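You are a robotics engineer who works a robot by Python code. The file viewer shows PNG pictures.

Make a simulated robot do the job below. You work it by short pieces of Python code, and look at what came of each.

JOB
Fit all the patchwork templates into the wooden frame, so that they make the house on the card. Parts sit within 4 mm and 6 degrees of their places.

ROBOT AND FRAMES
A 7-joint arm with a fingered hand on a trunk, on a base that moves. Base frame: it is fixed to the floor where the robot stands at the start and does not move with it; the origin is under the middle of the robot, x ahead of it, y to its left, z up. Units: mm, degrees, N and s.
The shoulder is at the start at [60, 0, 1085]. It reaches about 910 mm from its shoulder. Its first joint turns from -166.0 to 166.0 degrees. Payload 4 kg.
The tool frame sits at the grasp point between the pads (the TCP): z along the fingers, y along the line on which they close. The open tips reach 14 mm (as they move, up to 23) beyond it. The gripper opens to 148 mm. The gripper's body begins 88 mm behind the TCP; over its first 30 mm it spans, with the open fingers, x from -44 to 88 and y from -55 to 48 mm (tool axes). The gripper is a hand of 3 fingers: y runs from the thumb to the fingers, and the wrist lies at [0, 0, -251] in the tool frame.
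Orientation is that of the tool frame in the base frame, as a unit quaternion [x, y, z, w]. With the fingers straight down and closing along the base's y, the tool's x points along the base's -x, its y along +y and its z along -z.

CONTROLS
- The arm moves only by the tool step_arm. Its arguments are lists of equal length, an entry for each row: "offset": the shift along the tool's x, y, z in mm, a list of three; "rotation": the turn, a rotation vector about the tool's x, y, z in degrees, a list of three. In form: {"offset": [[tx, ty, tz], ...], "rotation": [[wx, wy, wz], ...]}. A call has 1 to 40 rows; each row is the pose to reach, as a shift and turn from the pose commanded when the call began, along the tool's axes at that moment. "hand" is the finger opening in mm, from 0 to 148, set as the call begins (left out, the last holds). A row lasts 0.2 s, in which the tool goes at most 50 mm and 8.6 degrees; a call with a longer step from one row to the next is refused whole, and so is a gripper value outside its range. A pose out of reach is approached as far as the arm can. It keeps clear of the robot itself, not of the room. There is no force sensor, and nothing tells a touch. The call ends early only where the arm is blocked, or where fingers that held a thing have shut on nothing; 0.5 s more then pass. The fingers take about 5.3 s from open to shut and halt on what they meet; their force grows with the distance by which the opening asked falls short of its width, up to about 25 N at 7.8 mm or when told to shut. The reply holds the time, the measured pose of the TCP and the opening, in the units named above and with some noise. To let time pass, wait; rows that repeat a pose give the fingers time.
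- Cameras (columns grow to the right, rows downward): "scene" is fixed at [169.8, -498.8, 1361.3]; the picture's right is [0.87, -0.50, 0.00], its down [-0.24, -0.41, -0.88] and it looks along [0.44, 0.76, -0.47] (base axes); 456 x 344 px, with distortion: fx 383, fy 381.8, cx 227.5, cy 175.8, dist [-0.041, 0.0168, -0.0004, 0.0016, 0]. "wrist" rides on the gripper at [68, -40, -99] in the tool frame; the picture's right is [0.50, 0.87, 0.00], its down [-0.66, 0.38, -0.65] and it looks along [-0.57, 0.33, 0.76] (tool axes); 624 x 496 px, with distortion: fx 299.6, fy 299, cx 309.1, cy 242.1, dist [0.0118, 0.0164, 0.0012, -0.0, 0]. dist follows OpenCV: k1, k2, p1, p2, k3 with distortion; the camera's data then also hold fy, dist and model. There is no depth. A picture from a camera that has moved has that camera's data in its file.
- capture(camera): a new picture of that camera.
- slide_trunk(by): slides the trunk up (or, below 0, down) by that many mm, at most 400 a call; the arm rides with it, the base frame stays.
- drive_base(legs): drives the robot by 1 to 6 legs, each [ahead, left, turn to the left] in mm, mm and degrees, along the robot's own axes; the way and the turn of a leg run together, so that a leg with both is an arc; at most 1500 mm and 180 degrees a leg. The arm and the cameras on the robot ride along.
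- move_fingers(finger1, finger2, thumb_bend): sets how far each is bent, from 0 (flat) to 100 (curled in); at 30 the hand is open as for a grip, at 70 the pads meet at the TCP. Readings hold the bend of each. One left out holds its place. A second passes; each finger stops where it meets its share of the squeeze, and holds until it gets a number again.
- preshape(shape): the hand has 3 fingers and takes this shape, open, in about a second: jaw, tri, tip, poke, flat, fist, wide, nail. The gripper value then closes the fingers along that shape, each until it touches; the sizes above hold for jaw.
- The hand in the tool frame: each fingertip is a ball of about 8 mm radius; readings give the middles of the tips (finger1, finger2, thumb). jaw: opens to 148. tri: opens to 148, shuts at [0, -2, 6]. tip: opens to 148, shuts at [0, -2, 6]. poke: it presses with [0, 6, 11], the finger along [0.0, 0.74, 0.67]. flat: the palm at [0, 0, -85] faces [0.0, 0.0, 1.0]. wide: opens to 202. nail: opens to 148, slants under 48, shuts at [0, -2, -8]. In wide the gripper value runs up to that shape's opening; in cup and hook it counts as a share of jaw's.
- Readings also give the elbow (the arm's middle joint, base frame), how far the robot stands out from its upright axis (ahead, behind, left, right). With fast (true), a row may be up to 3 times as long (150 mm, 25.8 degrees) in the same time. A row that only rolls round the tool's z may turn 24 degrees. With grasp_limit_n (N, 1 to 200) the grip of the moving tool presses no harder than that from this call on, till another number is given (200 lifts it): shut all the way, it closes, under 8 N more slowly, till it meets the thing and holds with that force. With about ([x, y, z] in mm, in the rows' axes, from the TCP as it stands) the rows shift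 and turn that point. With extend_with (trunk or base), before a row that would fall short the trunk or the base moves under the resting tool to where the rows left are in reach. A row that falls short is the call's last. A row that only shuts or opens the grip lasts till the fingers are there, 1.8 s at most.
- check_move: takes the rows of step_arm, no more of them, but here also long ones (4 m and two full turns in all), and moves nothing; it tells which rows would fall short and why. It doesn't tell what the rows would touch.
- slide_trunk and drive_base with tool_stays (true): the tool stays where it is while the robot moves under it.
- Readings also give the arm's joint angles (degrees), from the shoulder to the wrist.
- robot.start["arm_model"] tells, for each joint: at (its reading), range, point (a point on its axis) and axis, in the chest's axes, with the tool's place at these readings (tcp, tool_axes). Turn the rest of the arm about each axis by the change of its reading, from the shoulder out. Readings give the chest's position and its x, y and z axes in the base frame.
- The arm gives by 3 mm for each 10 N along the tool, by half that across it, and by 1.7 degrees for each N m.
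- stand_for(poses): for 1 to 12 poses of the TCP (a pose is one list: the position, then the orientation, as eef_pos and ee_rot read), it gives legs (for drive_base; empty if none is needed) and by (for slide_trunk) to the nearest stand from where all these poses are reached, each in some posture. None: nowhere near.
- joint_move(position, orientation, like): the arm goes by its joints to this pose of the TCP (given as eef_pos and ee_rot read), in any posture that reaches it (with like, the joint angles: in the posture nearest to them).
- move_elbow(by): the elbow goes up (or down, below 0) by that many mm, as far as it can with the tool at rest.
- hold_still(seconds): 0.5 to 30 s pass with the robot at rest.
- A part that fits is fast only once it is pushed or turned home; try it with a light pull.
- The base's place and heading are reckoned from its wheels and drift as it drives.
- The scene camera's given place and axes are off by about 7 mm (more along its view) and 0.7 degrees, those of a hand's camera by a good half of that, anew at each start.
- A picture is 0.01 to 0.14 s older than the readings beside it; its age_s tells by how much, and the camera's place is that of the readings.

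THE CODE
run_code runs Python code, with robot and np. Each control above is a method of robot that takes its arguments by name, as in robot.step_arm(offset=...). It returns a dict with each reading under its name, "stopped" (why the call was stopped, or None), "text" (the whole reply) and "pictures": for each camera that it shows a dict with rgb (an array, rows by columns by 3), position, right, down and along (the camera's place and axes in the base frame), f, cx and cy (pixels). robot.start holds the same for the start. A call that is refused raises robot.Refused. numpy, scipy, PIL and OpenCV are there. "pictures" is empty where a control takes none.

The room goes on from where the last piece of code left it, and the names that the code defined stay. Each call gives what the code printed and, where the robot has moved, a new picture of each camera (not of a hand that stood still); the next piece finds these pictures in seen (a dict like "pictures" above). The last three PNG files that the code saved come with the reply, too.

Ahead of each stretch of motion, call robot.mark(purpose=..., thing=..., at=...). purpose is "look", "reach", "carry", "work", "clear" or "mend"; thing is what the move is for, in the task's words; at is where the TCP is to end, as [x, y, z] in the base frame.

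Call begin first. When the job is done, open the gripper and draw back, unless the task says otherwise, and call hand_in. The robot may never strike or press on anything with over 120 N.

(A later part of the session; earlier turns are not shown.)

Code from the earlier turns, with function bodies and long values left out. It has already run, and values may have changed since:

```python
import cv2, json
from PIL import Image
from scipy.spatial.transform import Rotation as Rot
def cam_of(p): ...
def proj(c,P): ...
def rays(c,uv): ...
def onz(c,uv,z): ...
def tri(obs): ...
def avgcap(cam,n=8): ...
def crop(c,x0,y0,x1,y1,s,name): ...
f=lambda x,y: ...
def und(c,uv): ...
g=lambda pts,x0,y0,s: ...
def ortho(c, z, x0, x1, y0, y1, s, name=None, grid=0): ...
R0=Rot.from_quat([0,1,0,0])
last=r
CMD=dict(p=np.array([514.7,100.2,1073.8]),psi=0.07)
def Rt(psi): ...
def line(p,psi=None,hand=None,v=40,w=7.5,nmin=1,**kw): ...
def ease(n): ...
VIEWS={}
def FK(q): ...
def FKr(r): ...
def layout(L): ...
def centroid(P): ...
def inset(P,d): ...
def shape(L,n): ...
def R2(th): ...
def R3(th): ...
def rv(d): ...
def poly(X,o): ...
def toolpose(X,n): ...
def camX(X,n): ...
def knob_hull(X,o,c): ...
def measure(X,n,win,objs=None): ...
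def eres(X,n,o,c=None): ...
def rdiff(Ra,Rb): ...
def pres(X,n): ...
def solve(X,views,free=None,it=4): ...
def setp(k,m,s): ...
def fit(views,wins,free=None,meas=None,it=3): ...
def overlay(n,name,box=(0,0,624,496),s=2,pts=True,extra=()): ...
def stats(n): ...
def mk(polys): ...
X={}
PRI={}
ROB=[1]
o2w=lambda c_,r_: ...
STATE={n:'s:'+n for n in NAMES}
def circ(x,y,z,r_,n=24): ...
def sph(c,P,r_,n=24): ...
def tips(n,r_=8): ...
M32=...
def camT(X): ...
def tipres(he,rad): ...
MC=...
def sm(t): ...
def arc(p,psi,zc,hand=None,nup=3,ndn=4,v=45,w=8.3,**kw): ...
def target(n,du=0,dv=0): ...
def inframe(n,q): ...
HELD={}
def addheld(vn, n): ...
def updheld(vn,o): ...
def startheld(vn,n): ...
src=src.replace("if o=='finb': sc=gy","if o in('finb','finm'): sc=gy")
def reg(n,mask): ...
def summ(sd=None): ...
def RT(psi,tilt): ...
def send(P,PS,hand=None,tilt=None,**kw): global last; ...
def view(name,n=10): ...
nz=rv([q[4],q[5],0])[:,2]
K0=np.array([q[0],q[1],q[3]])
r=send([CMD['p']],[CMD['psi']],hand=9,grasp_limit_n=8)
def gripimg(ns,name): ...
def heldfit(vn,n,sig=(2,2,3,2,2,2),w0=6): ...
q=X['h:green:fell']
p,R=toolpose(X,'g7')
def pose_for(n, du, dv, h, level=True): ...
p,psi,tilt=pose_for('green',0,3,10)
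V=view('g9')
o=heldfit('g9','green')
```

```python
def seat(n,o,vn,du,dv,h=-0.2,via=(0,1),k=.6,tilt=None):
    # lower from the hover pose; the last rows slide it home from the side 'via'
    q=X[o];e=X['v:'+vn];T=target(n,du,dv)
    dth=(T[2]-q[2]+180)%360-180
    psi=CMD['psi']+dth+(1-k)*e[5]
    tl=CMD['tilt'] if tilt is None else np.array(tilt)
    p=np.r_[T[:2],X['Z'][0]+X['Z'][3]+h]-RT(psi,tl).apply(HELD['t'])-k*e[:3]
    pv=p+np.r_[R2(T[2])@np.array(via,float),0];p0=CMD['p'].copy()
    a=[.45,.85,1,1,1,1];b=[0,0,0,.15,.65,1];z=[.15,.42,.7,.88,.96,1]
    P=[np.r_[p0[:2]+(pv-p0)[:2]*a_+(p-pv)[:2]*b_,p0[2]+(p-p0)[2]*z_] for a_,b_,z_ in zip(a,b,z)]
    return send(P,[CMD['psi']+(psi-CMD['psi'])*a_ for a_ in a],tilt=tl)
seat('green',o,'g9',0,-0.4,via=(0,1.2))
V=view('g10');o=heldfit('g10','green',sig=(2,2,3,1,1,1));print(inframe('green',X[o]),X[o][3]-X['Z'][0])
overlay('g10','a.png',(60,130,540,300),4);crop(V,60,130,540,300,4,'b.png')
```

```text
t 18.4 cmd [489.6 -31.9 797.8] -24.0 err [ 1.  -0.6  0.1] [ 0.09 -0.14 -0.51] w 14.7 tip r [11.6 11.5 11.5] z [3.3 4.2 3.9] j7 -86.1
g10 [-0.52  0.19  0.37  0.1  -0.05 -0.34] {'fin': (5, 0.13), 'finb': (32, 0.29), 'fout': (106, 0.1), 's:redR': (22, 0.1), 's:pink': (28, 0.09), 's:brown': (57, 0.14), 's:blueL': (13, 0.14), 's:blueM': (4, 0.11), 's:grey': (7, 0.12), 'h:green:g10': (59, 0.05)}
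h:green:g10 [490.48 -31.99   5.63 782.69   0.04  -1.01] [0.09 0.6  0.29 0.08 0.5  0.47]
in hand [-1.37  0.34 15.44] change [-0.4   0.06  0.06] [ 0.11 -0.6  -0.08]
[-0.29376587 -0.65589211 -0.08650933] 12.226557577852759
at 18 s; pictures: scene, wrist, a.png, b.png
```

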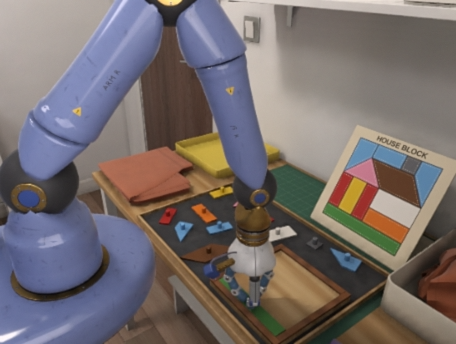

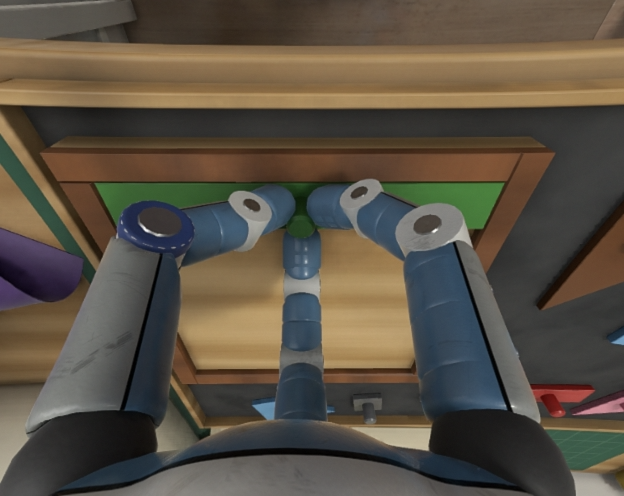

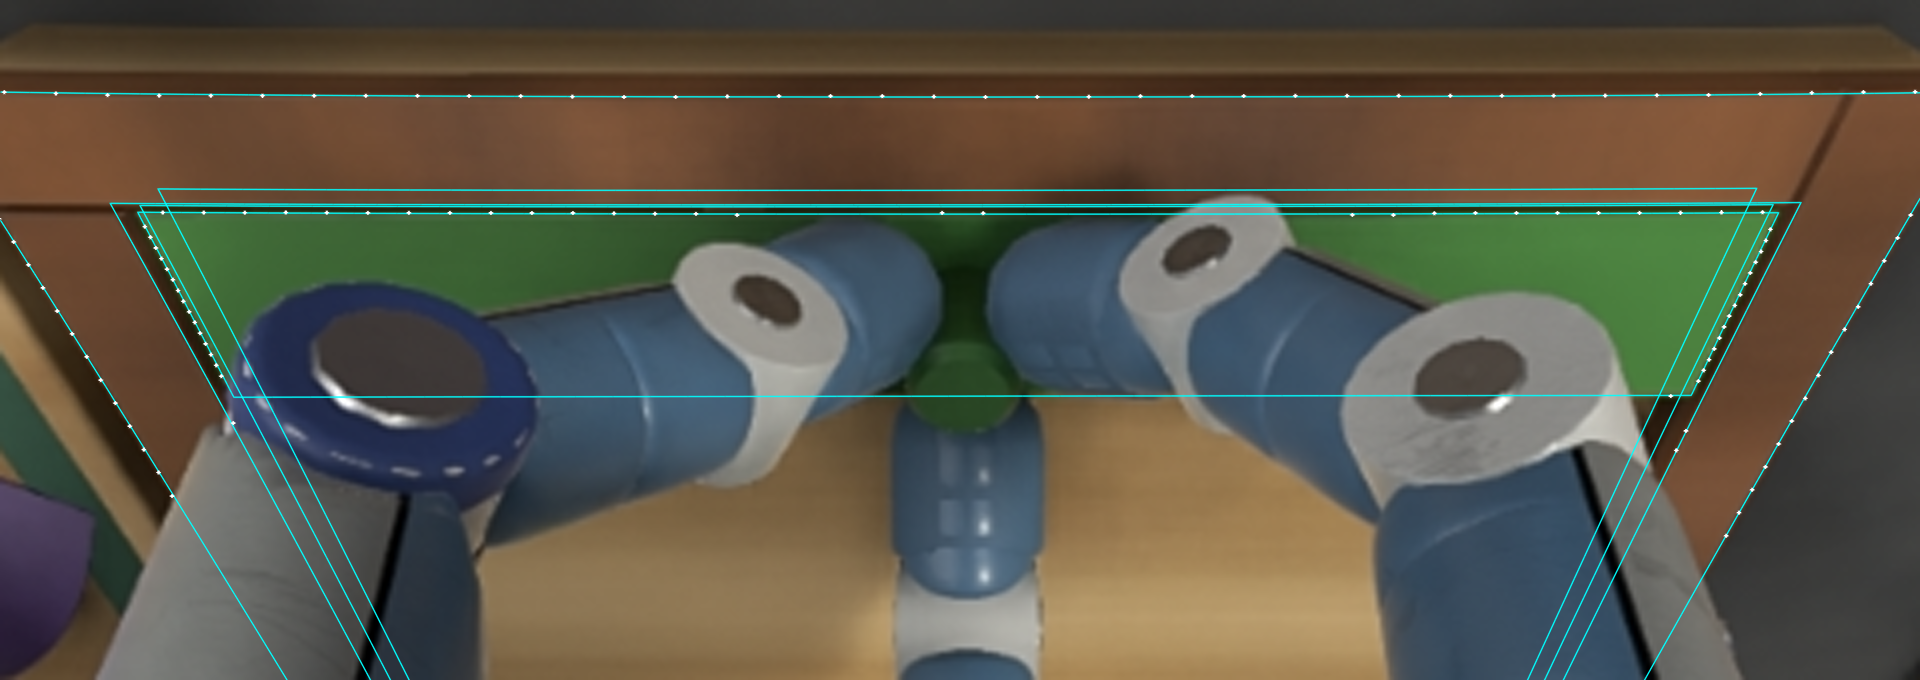

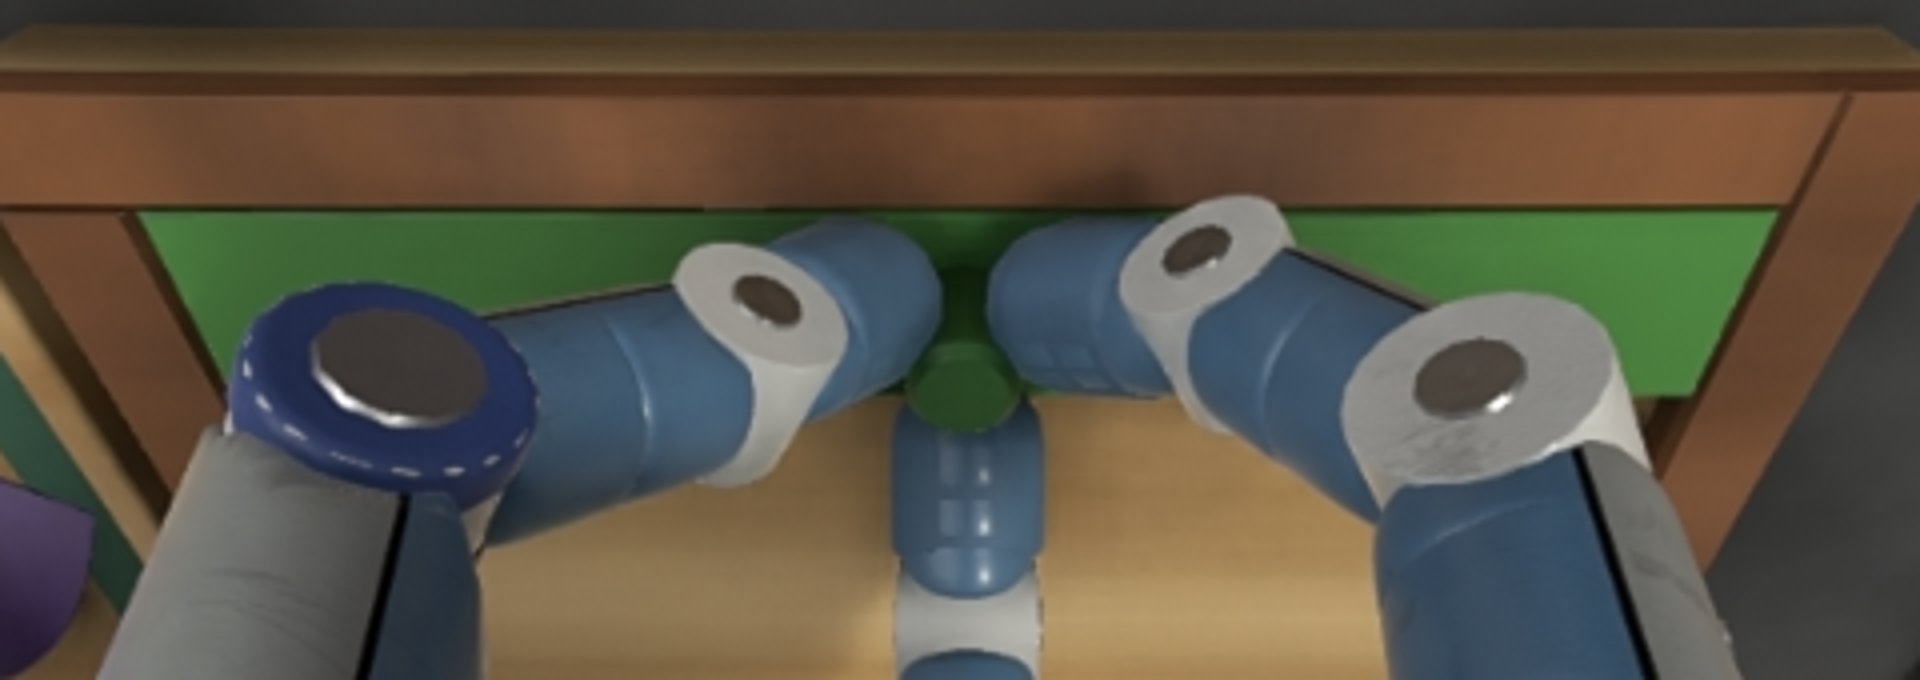

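```python
def release(n,o,hand=32):
    robot.mark(purpose="clear",thing=LBL[n],at=(CMD['p']+[0,0,25]).round(0).tolist())
    send([CMD['p']],[CMD['psi']],hand=hand)
    setp('p:'+n,X[o][:3],[5,5,5]);STATE[n]='p:'+n
    vn=n+'_rel';V=view(vn);V['filled']=True;reg(vn,M32 if hand>=31 else np.maximum(M32,MC))
    fit([vn],[4,2],free=['v:'+vn]);fit([vn],[2,1.5],free=['v:'+vn,'p:'+n]);stats(vn);print('released',n,inframe(n,X['p:'+n]).round(2))
LBL=dict(green='green template',redL='red template',redR='second red template',yellow='yellow template',orange='orange template',white='white template',pink='pink template',brown='brown template',blueL='left blue template',blueM='middle blue template',blueR='right blue template',grey='grey template')
def approach(n,psi,zc=828):
    q=X['s:'+n];robot.mark(purpose="reach",thing=LBL[n],at=[round(q[0]),round(q[1]),786])
    arc([q[0],q[1],X['Z'][0]+38],psi,zc,nup=3,ndn=3,hand=32,tilt=[0,0])
    vn=n+'_pre';V=view(vn);V['filled']=True;reg(vn,M32)
    fit([vn],[7,4,2],free=['v:'+vn]);sd=fit(list(VIEWS),[1.5],meas=[vn],it=2);stats(vn);summ();print(X['s:'+n].round(2))
    return vn
release('green',o)
vn=approach('redL',10)
overlay(vn,'a.png',(0,0,624,420),2)
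```

```text
t 19.9 cmd [489.6 -31.9 797.8] -24.0 err [ 0.7 -0.7  0.3] [ 0.02  0.11 -0.51] w 36.3 tip r [22.  21.3 25.4] z [5. 4. 5.] j7 -86.0
green_rel [-0.7   0.25  0.71  0.07  0.06 -0.35] {'fin': (19, 0.1), 'finb': (45, 0.15), 'fout': (95, 0.08), 's:redR': (19, 0.18), 's:pink': (28, 0.06), 's:brown': (57, 0.13), 's:blueL': (12, 0.1), 's:blueM': (4, 0.11), 's:grey': (7, 0.09), 'p:green': (42, 0.07)}
released green [-0.23 -0.56 -0.05]
STOPPED time_s: 20.4
eef_pos: [488.2, -32.5, 802.3]
ee_rot: [0.212, 0.977, 0.001, 0.001]
width: 31.2
shape: jaw
bend: [63.0, 63.0, 61.0]
fingertips: [[17.9, 11.1, 4.5], [-19.1, 10.8, 5.5], [0.6, -22.8, 4.7]]
joint angles: [22.3, 31.5, 0.8, 132.1, -1.3, 16.4, -86.1]
elbow: [372.2, 11.9, 1356.0]
joints allow a turn about the tool's z of: [320.0, -150.0]
trunk travel left (down, up): [-521.0, 69.0]
robot x, y, heading: [117.6, 93.0, 0.1]
stands out: [434.0, 344.0, 341.0, 327.0]
chest position: [119.1, 90.2, 1086.1]
chest axes: [[1.0, -0.0012, 0.0002], [0.0012, 1.0, -0.0001], [-0.0002, 0.0001, 1.0]]
stopped in row 1: the held thing left the tool; the commanded pose is now the measured one
t 20.4 cmd [475.5 355.9 808.5] 10.0 err [  12.7 -388.4   -6.2] [  0.13  -0.11 -34.49] w 31.2 tip r [21.1 21.9 22.8] z [4.5 5.5 4.7] j7 -86.1
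Traceback (most recent call last):
  File "code23", line 16, in <module>
    vn=approach('redL',10)
  File "code23", line 11, in approach
    arc([q[0],q[1],X['Z'][0]+38],psi,zc,nup=3,ndn=3,hand=32,tilt=[0,0])
    ~~~^^^^^^^^^^^^^^^^^^^^^^^^^^^^^^^^^^^^^^^^^^^^^^^^^^^^^^^^^^^^^^^^
  File "code14", line 15, in arc
    return send(P,s0+s*(psi-s0),hand,**kw)
  File "code18", line 23, in send
    if r['stopped']: raise RuntimeError('stopped')
                     ^^^^^^^^^^^^^^^^^^^^^^^^^^^^^
RuntimeError: stopped
at 20 s; pictures: scene, wrist
```

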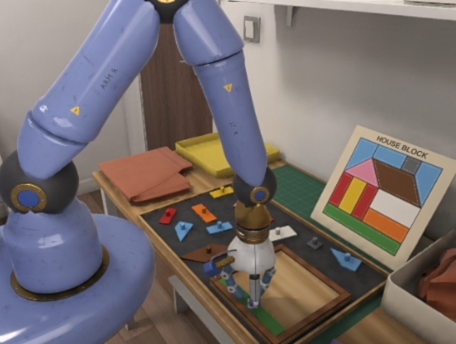

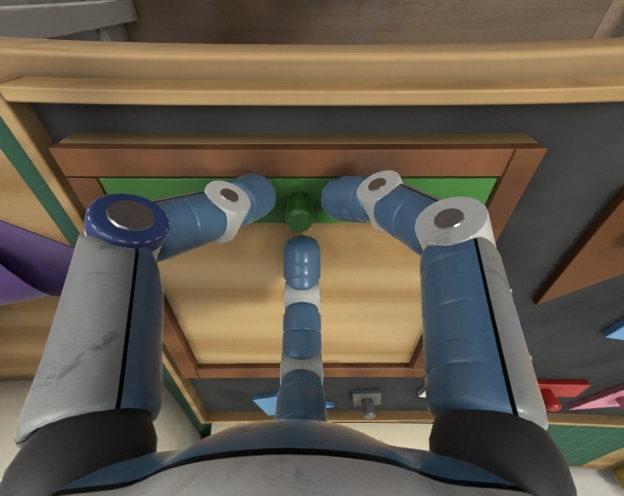

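```python
def resync(vn,mask):
    CMD['p']=np.array(last['eef_pos'],float);e=(Rot.from_quat(last['ee_rot'])*R0.inv()).as_rotvec(degrees=True)
    ps=e[2];ref=-90-15-last['joint angles'][6];ps+=360*round((ref-ps)/360);CMD['psi']=ps;CMD['tilt']=np.zeros(2)
    V=view(vn);V['filled']=True;reg(vn,mask);fit([vn],[6,4,2,1.5],free=['v:'+vn]);stats(vn)
    d=X['v:'+vn];CMD['p']=CMD['p']+d[:3];CMD['psi']+=d[5];CMD['tilt']=d[3:5].copy()
resync('r0',M32)
def approach(n,psi,zc=828,hand=None):
    q=X['s:'+n];robot.mark(purpose="reach",thing=LBL[n],at=[round(q[0]),round(q[1]),786])
    arc([q[0],q[1],X['Z'][0]+38],psi,zc,nup=3,ndn=3,hand=hand,tilt=[0,0])
    vn=n+'_pre';V=view(vn);V['filled']=True;reg(vn,M32)
    fit([vn],[7,4,2],free=['v:'+vn]);sd=fit(list(VIEWS),[1.5],meas=[vn],it=2);stats(vn);summ();print(X['s:'+n].round(2))
    return vn
M32=cv2.dilate(M32,np.ones((3,11),np.uint8))
vn=approach('redL',10)
overlay(vn,'a.png',(0,0,624,420),2)
```

```text
r0 [ 0.58  0.8   0.84  0.07 -0.07  0.17] {'fin': (20, 0.09), 'finb': (48, 0.14), 'fout': (95, 0.13), 's:redR': (20, 0.1), 's:white': (1, 0.01), 's:pink': (27, 0.09), 's:brown': (61, 0.1), 's:blueL': (12, 0.09), 's:blueM': (7, 0.04), 's:grey': (8, 0.11), 'p:green': (40, 0.19)}
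t 23.8 cmd [475.5 355.9 808.5] 10.0 err [ 0.  -1.  -1.1] [ 0.    0.   -0.02] w 31.3 tip r [24.1 23.8 24.5] z [6.4 6.3 5.7] j7 -52.0
redL_pre [ 0.58 -1.03 -0.43  0.03  0.02 -0.11] {'s:redL': (76, 0.15), 's:yellow': (39, 0.14), 's:redR': (15, 0.11), 's:orange': (28, 0.08), 's:blueM': (46, 0.07), 's:blueR': (92, 0.08)}
HE [ 0.76  2.73 -2.34  0.01 -0.4   0.02] 
Z [770.46  12.21   5.97  11.96] 
L [179.8883   0.1441   0.5556   0.8334   0.1555   0.3224   0.6113   0.7777   0.4999   0.3504] 
F [567.51 -24.73   5.79 180.48  13.68   1.28   1.42] 
B [0.2] 
[474.75 356.19  48.88]
at 24 s; pictures: scene, wrist, a.png
```

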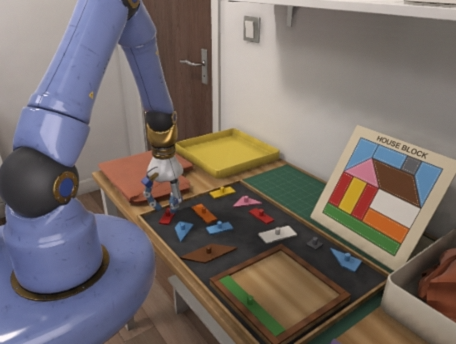

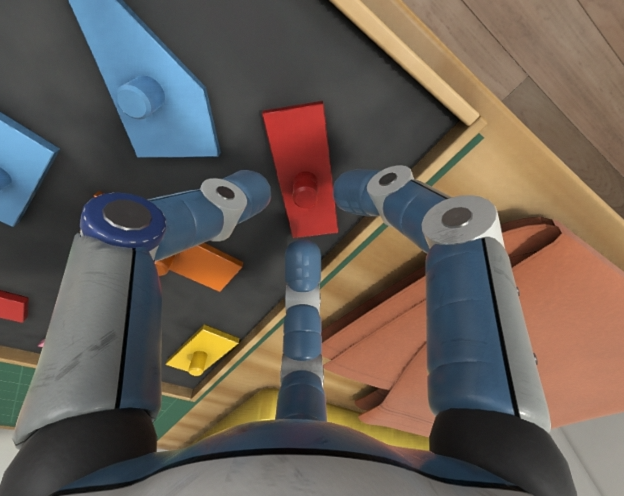

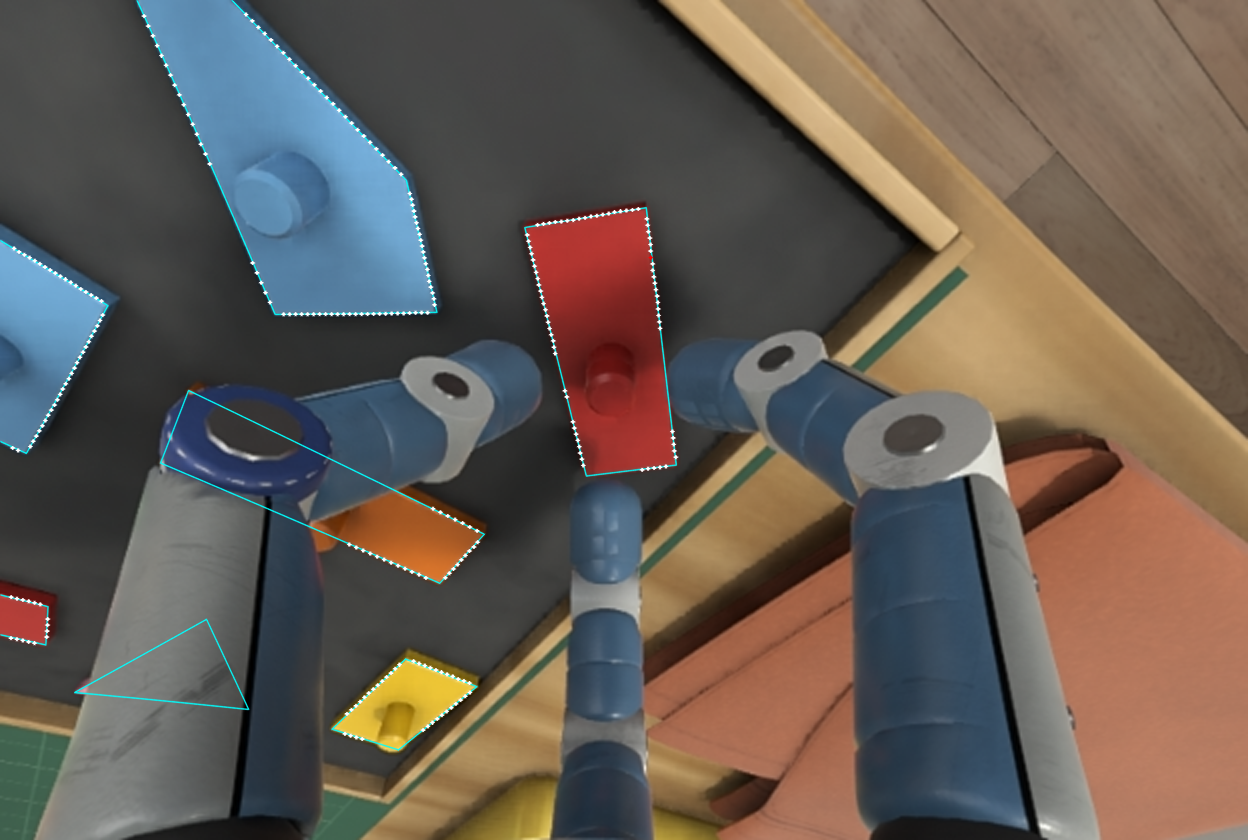

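```python
MC=cv2.dilate(MC,np.ones((1,9),np.uint8))
def grasp(n,depth=15.5,k=.7):
    q=X['s:'+n];e=X['v:'+n+'_pre']
    line(np.r_[q[:2],X['Z'][0]+depth]-e[:3]*[k,k,.3],CMD['psi'],nmin=4,v=12)
    r=send([CMD['p']],[CMD['psi']],hand=9,grasp_limit_n=8);print(r['bend'])
    vn=n+'_grip';V=view(vn);V['filled']=True;STATE.pop(n)
    reg(vn,MC);V['objs'].append('s:'+n);fit([vn],[6,3],free=['v:'+vn]);startheld(vn,n)
    o='h:%s:%s'%(n,vn);setp(o,[*q,X['Z'][0],0,0],[2,2,3,.5,.5,.5]);V['objs'][-1]=o
    sd=fit([vn],[4,2,1.5],free=['v:'+vn,o]);stats(vn);print(X[o].round(2),q.round(2));updheld(vn,o)
    return vn
vn=grasp('redL');overlay(vn,'a.png',(130,60,480,320),4);gripimg(['g8',vn],'b.png')
```

```text
t 25.1 cmd [474.3 356.9 786.1] 10.0 err [-0.   1.  -0.3] [ 0.02 -0.23 -0.13] w 31.4 tip r [24.1 23.8 24.5] z [6.4 6.3 5.7] j7 -51.2
t 26.0 cmd [474.3 356.9 786.1] 10.0 err [-0.7 -0.3 -0.7] [-0.11 -0.01 -0.02] w 23.3 tip r [12.8 13.9 15. ] z [2.3 2.8 3. ] j7 -51.2
[69.0, 68.0, 64.0]
redL_grip [-0.23 -1.09 -0.47  0.03  0.02 -0.08] {'s:yellow': (23, 0.11), 's:orange': (48, 0.11), 's:pink': (23, 0.09), 's:blueM': (9, 0.29), 's:blueR': (98, 0.08), 'h:redL:redL_grip': (49, 0.09)}
[475.29 355.55  46.35 770.38   0.07   0.06] [474.75 356.19  48.88]
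in hand [-1.11 -0.48 15.23] change [-0.51 -0.76  0.17] [-0.1   0.02  2.54]
at 26 s; pictures: scene, wrist, a.png, b.png
```

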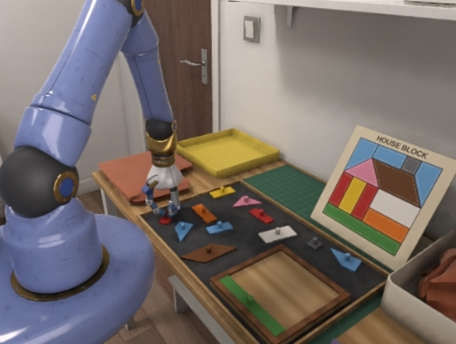

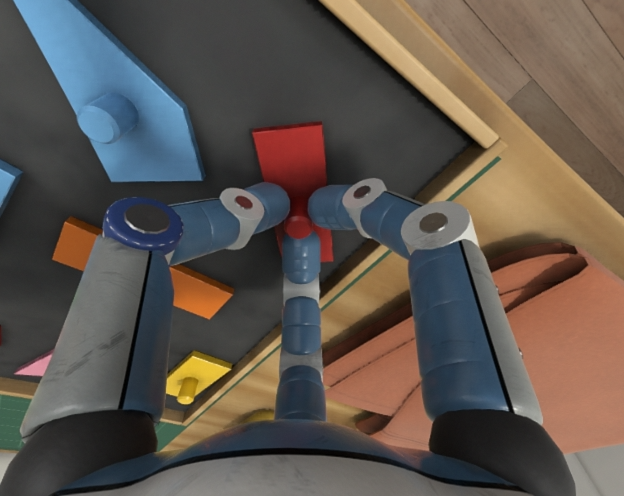

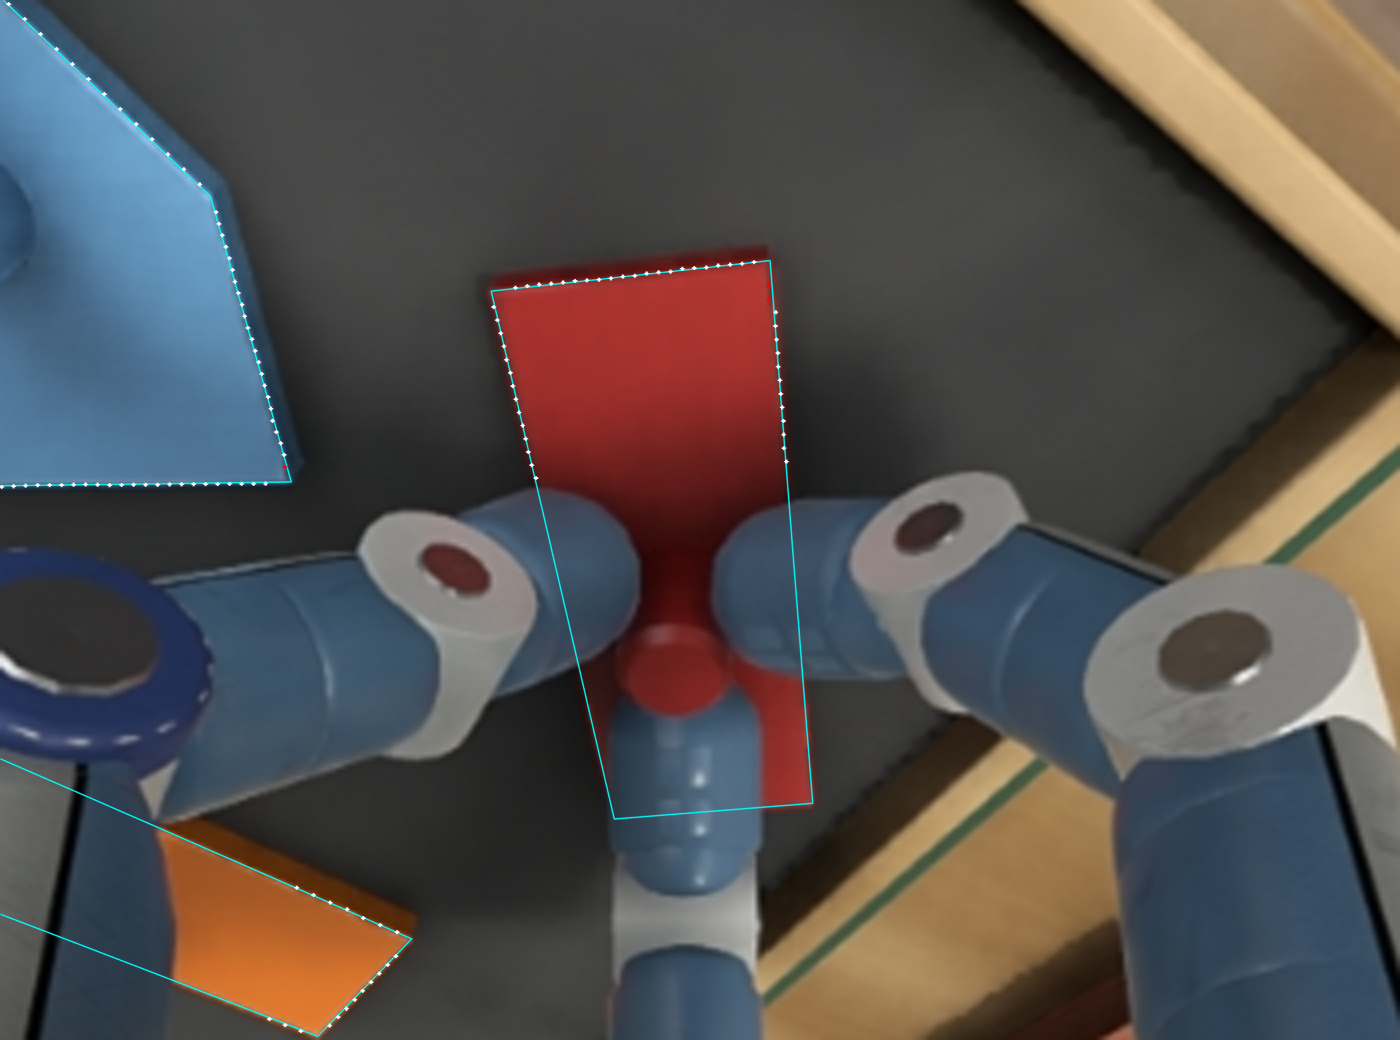

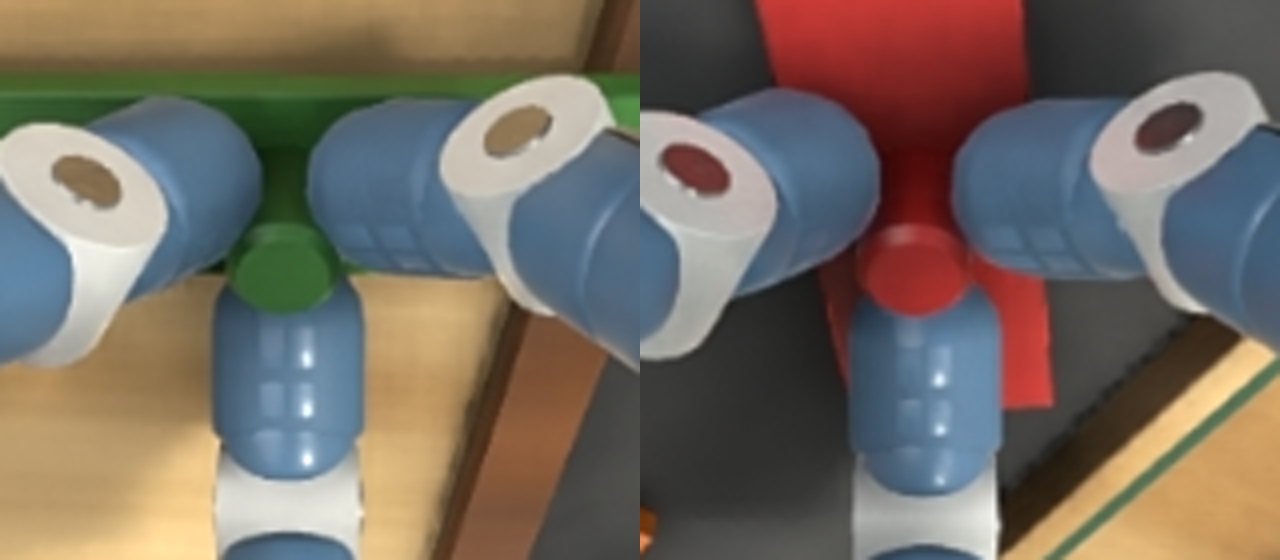

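```python
def lift(n,du,dv,h=20):
    T=target(n,du,dv);robot.mark(purpose="carry",thing=LBL[n],at=[round(T[0]),round(T[1]),798])
    line(CMD['p']+[0,0,h],nmin=3,v=8)
    vn=n+'_lift';V=view(vn);V['filled']=True;return vn,heldfit(vn,n,sig=(1,1,3,1,1.5,1.5))
vn,o=lift('redL',-.5,-1);print(last['bend']);gripimg(['redL_grip',vn],'b.png')
```

```text
t 27.5 cmd [474.3 356.9 806.1] 10.0 err [-1.2 -0.3 -2.1] [ 0.    0.   -0.02] w 17.1 tip r [12.1 12.  14.2] z [4.1 3.5 3.9] j7 -51.4
redL_lift [ 0.   -0.82 -1.3   0.04 -0.02 -0.11] {'s:yellow': (23, 0.1), 's:redR': (10, 0.1), 's:orange': (39, 0.08), 's:pink': (20, 0.08), 's:blueM': (41, 0.1), 's:blueR': (93, 0.06), 'h:redL:redL_lift': (34, 0.06)}
h:redL:redL_lift [475.33 355.57  48.25 789.46   0.14   0.24] [0.46 0.22 0.47 0.93 1.45 1.11]
in hand [-0.86 -0.7  15.33] change [ 0.24 -0.22  0.1 ] [-0.1   0.2  -1.94]
[69.0, 69.0, 65.0]
at 27 s; pictures: scene, wrist, b.png
```

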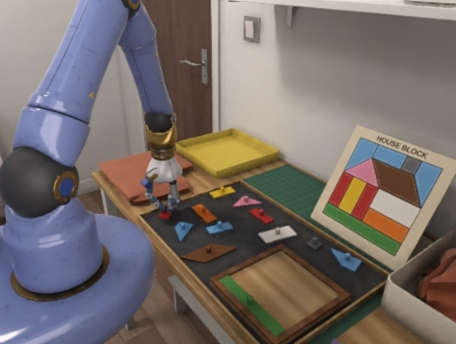

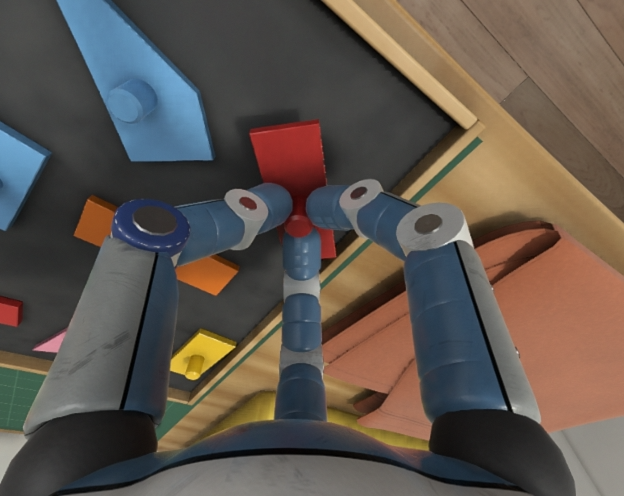

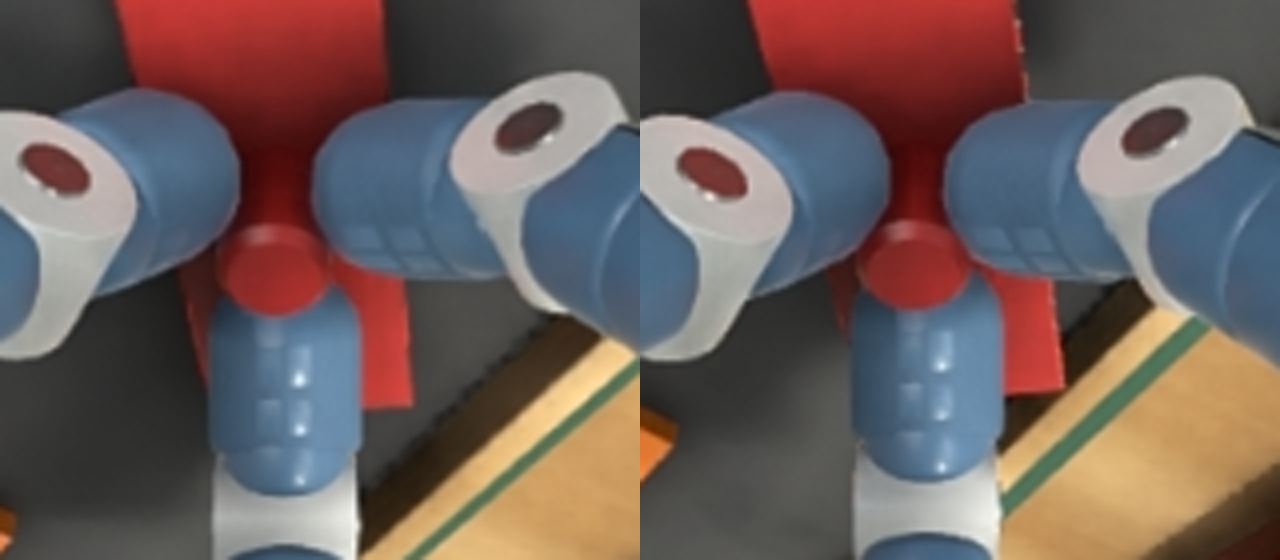

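```python
def carry(n,du,dv,via,psi_near,zc=830,nup=3,h=10):
    p,psi,tilt=pose_for(n,du+via[0],dv+via[1],h,level=False);psi+=360*round((psi_near-psi)/360)
    robot.mark(purpose="carry",thing=LBL[n],at=(p-[0,0,h]).round(0).tolist())
    arc(p,psi,zc,nup=nup,ndn=4,v=36)
    vn=n+'_hov';V=view(vn);V['filled']=True;o=heldfit(vn,n,sig=(.7,.7,3,.7,1,1));print('hover',inframe(n,X[o]).round(2),'h',round(X[o][3]-X['Z'][0]-X['Z'][3],2))
    return vn,o
vn,o=carry('redL',-.55,-1.15,(1.5,1.5),-33,nup=2)
overlay(vn,'a.png',(60,40,560,320),3)
```

```text
t 31.0 cmd [533.1  48.3 807.7] -32.6 err [-0.4  1.9 -0.6] [-0.19  0.17  0.17] w 16.4 tip r [10.9 12.  13. ] z [4.2 3.5 5.2] j7 -66.8
redL_hov [-0.22  0.07 -0.47 -0.14  0.06  0.04] {'fin': (16, 0.15), 'finm': (35, 0.35), 'finb': (35, 0.06), 'fout': (63, 0.21), 's:redR': (28, 0.24), 's:white': (19, 0.14), 's:pink': (34, 0.09), 's:brown': (91, 0.09), 's:blueL': (34, 0.14), 's:blueM': (34, 0.11), 's:grey': (5, 0.18), 'p:green': (45, 1.19), 'h:redL:redL_hov': (37, 0.1)}
h:redL:redL_hov [533.07  47.45   5.8  792.     0.46   0.3 ] [0.29 0.13 0.26 0.63 0.85 0.91]
in hand [-0.65 -0.58 15.28] change [ 0.21  0.12 -0.05] [-0.23  0.28  0.03]
hover [0.67 0.02 0.02] h 9.58
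at 31 s; pictures: scene, wrist, a.png
```

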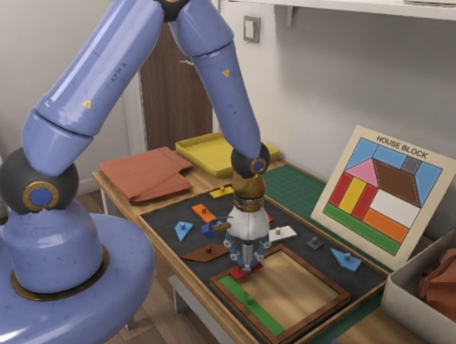

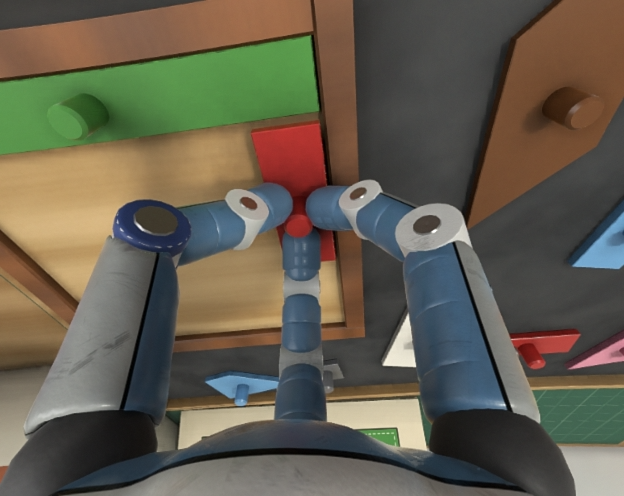

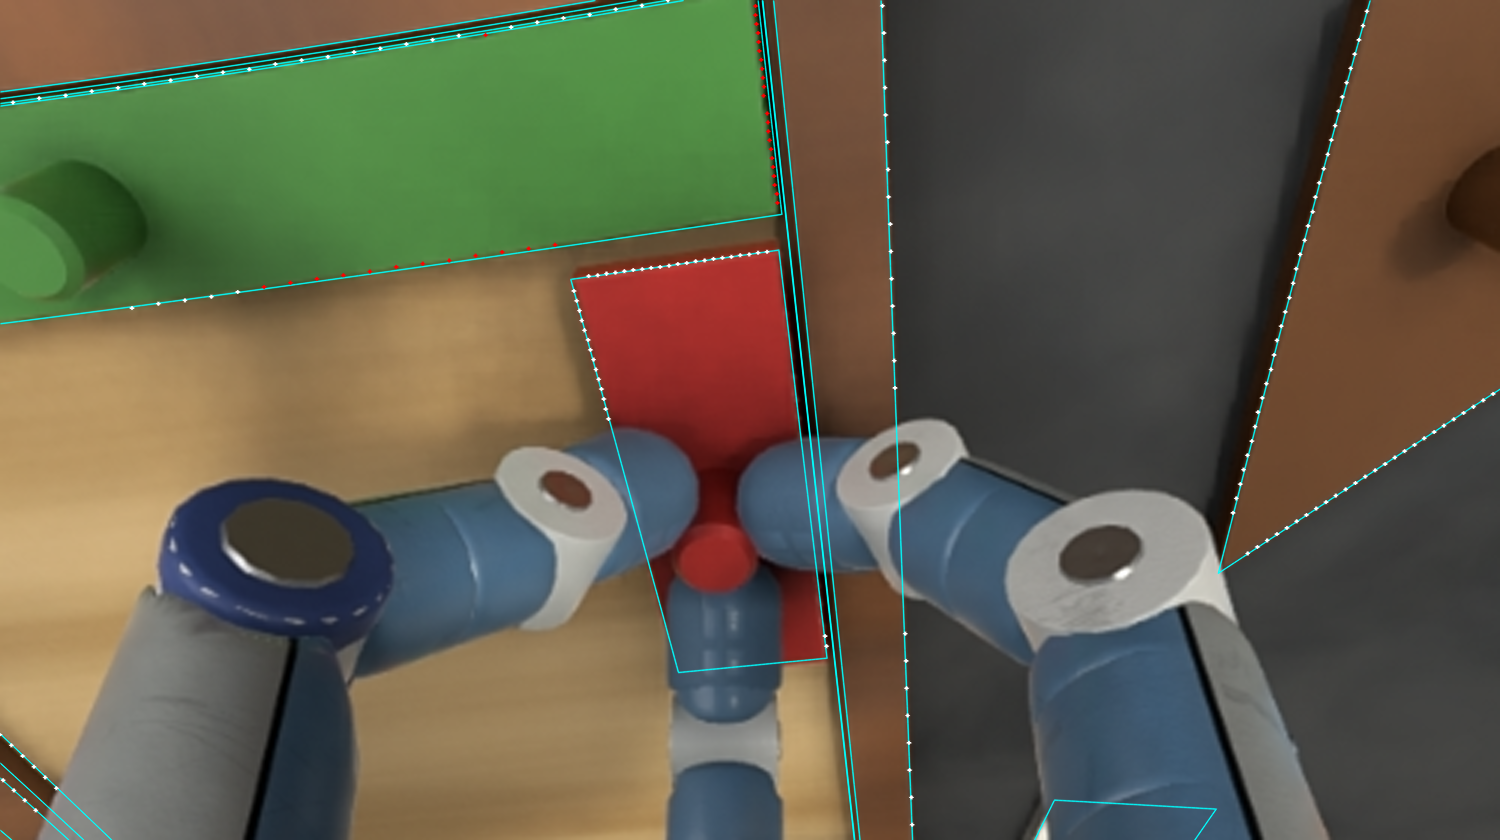

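```python
src=src.replace("""            if o=='finb': ok&=side>0.5
            elif o=='finm': ok&=(tv>0.02)&(tv<.25)
            elif o=='fin': ok&=(tv>.65)|(side>1.5)
            elif o[0] in 'ph': ok&=(side<0.1)|(side>2.5)""","""            adj=np.zeros(len(Q),bool);Qo=(Q+n3*4.5)[:,:2]
            if o!='fout' and o[0]!='s' and Q[:,2].mean()<X['Z'][0]+16 and Q[:,2].mean()>X['Z'][0]+3:
                for o2 in v['objs']:
                    if o2!=o and o2[0] in 'ph':
                        P2=poly(X,o2)
                        if P2[:,2].mean()<X['Z'][0]+16:
                            E2=np.roll(P2,-1,0)[:,:2]-P2[:,:2];D2=Qo[:,None]-P2[None,:,:2]
                            adj|=((E2[None,:,0]*D2[...,1]-E2[None,:,1]*D2[...,0])/np.linalg.norm(E2,axis=1)>-2).all(1)
                if o[0] in 'ph': adj|=np.abs((Qo-X['F'][:2])@R2(X['F'][2])).max(1)>X['F'][3]/2
            if o=='finb': ok&=(side>0.5)&~adj
            elif o=='finm': ok&=(tv>0.02)&(tv<.25)&~adj
            elif o=='fin': ok&=((tv>.65)&~adj)|(side>1.5)
            elif o[0] in 'ph': pass""")
src=src.replace("t,uv,T,N,side=t[ok],uv[ok],T[ok],N[ok],side[ok]","t,uv,T,N,side,adj=t[ok],uv[ok],T[ok],N[ok],side[ok],adj[ok]")
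src=src.replace("elif side[j]>.1 or o[0]=='s' or o=='fout': sc=-gy","elif side[j]>.8 or o[0]=='s' or o=='fout' or adj[j]: sc=-gy")
src=src.replace("elif o=='fin' and not v.get('filled'): sc=gy","elif o=='fin': sc=gy")
src=src.replace("wt=min(1,sc[k]/15)*(0.5 if 0.1<side[j]<2 else 1)","wt=min(1,sc[k]/15)*(0.5 if 0.1<side[j]<2 else 1)*(.5 if adj[j] else 1)*(.4 if o[0] in 'ph' and 0.1<side[j]<2 and not adj[j] else 1)")
exec(src)
sd=fit(list(VIEWS),[1.5],it=2);summ(sd);print(inframe('green',X['p:green']).round(2));stats(vn);updheld(vn,o);print(inframe('redL',X[o]).round(2))
def seated(n):
    vn=n+'_seat';k=1
    while vn in VIEWS: k+=1;vn=n+'_seat%d'%k
    V=view(vn);V['filled']=True;o=heldfit(vn,n,sig=(.7,.7,3,.7,1,1));print('SEAT',inframe(n,X[o]).round(2),'h',round(X[o][3]-X['Z'][0]-X['Z'][3],2),'tilt',X[o][4:].round(2))
    return vn,o
seat('redL',o,vn,-.6,-1.25,via=(1.2,1.2))
vn,o=seated('redL');overlay(vn,'a.png',(160,60,460,300),5);crop(VIEWS[vn],160,60,460,300,5,'b.png')
```

```text
HE [ 0.8   2.63 -2.35  0.02 -0.4   0.02] [0.32 0.32 0.3  0.03 0.04 0.04]
Z [770.43  12.19   5.98  12.19] [0.28 0.06 0.05 0.16]
L [179.9219   0.144    0.5555   0.8333   0.1556   0.3223   0.6114   0.7776   0.4999   0.3564] [0.18 0.   0.   0.   0.   0.   0.   0.   0.   0.02]
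F [567.47 -24.78   5.79 180.55  13.67   1.28   1.6 ] [0.36 0.35 0.05 0.16 0.05 0.05 0.34]
B [0.22] [0.02]
[ 0.2  -0.68 -0.01]
redL_hov [-0.15  0.07 -0.47 -0.14  0.1   0.07] {'fin': (16, 0.16), 'finb': (35, 0.06), 'fout': (63, 0.09), 's:redR': (28, 0.23), 's:white': (19, 0.13), 's:pink': (34, 0.07), 's:brown': (91, 0.08), 's:blueL': (34, 0.09), 's:blueM': (34, 0.13), 's:grey': (5, 0.14), 'p:green': (79, 0.37), 'h:redL:redL_hov': (54, 0.09)}
in hand [-0.65 -0.66 15.25] change [ 0.01 -0.08 -0.03] [ 0.01 -0.02  0.01]
[0.69 0.11 0.03]
t 32.5 cmd [531.5  49.4 798. ] -32.6 err [0.4 0.8 0.3] [-0.22  0.06  0.06] w 16.4 tip r [10.9 12.  13.1] z [4.2 3.5 4.1] j7 -66.6
redL_seat [ 0.06  0.2   0.15 -0.16  0.05  0.06] {'fin': (16, 0.15), 'finb': (36, 0.06), 'fout': (46, 0.08), 's:redR': (29, 0.27), 's:white': (19, 0.1), 's:pink': (31, 0.09), 's:brown': (93, 0.08), 's:blueL': (35, 0.07), 's:blueM': (29, 0.06), 's:grey': (5, 0.04), 'p:green': (79, 0.36), 'h:redL:redL_seat': (52, 0.11)}
h:redL:redL_seat [532.06  48.34   6.34 782.91   0.48   0.4 ] [0.27 0.22 0.46 0.58 0.92 0.91]
in hand [-1.08 -0.75 15.19] change [-0.43 -0.09 -0.06] [ 0.01  0.13 -0.53]
SEAT [-0.36 -0.82  0.55] h 0.29 tilt [0.48 0.4 ]
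at 33 s; pictures: scene, wrist, a.png, b.png
```

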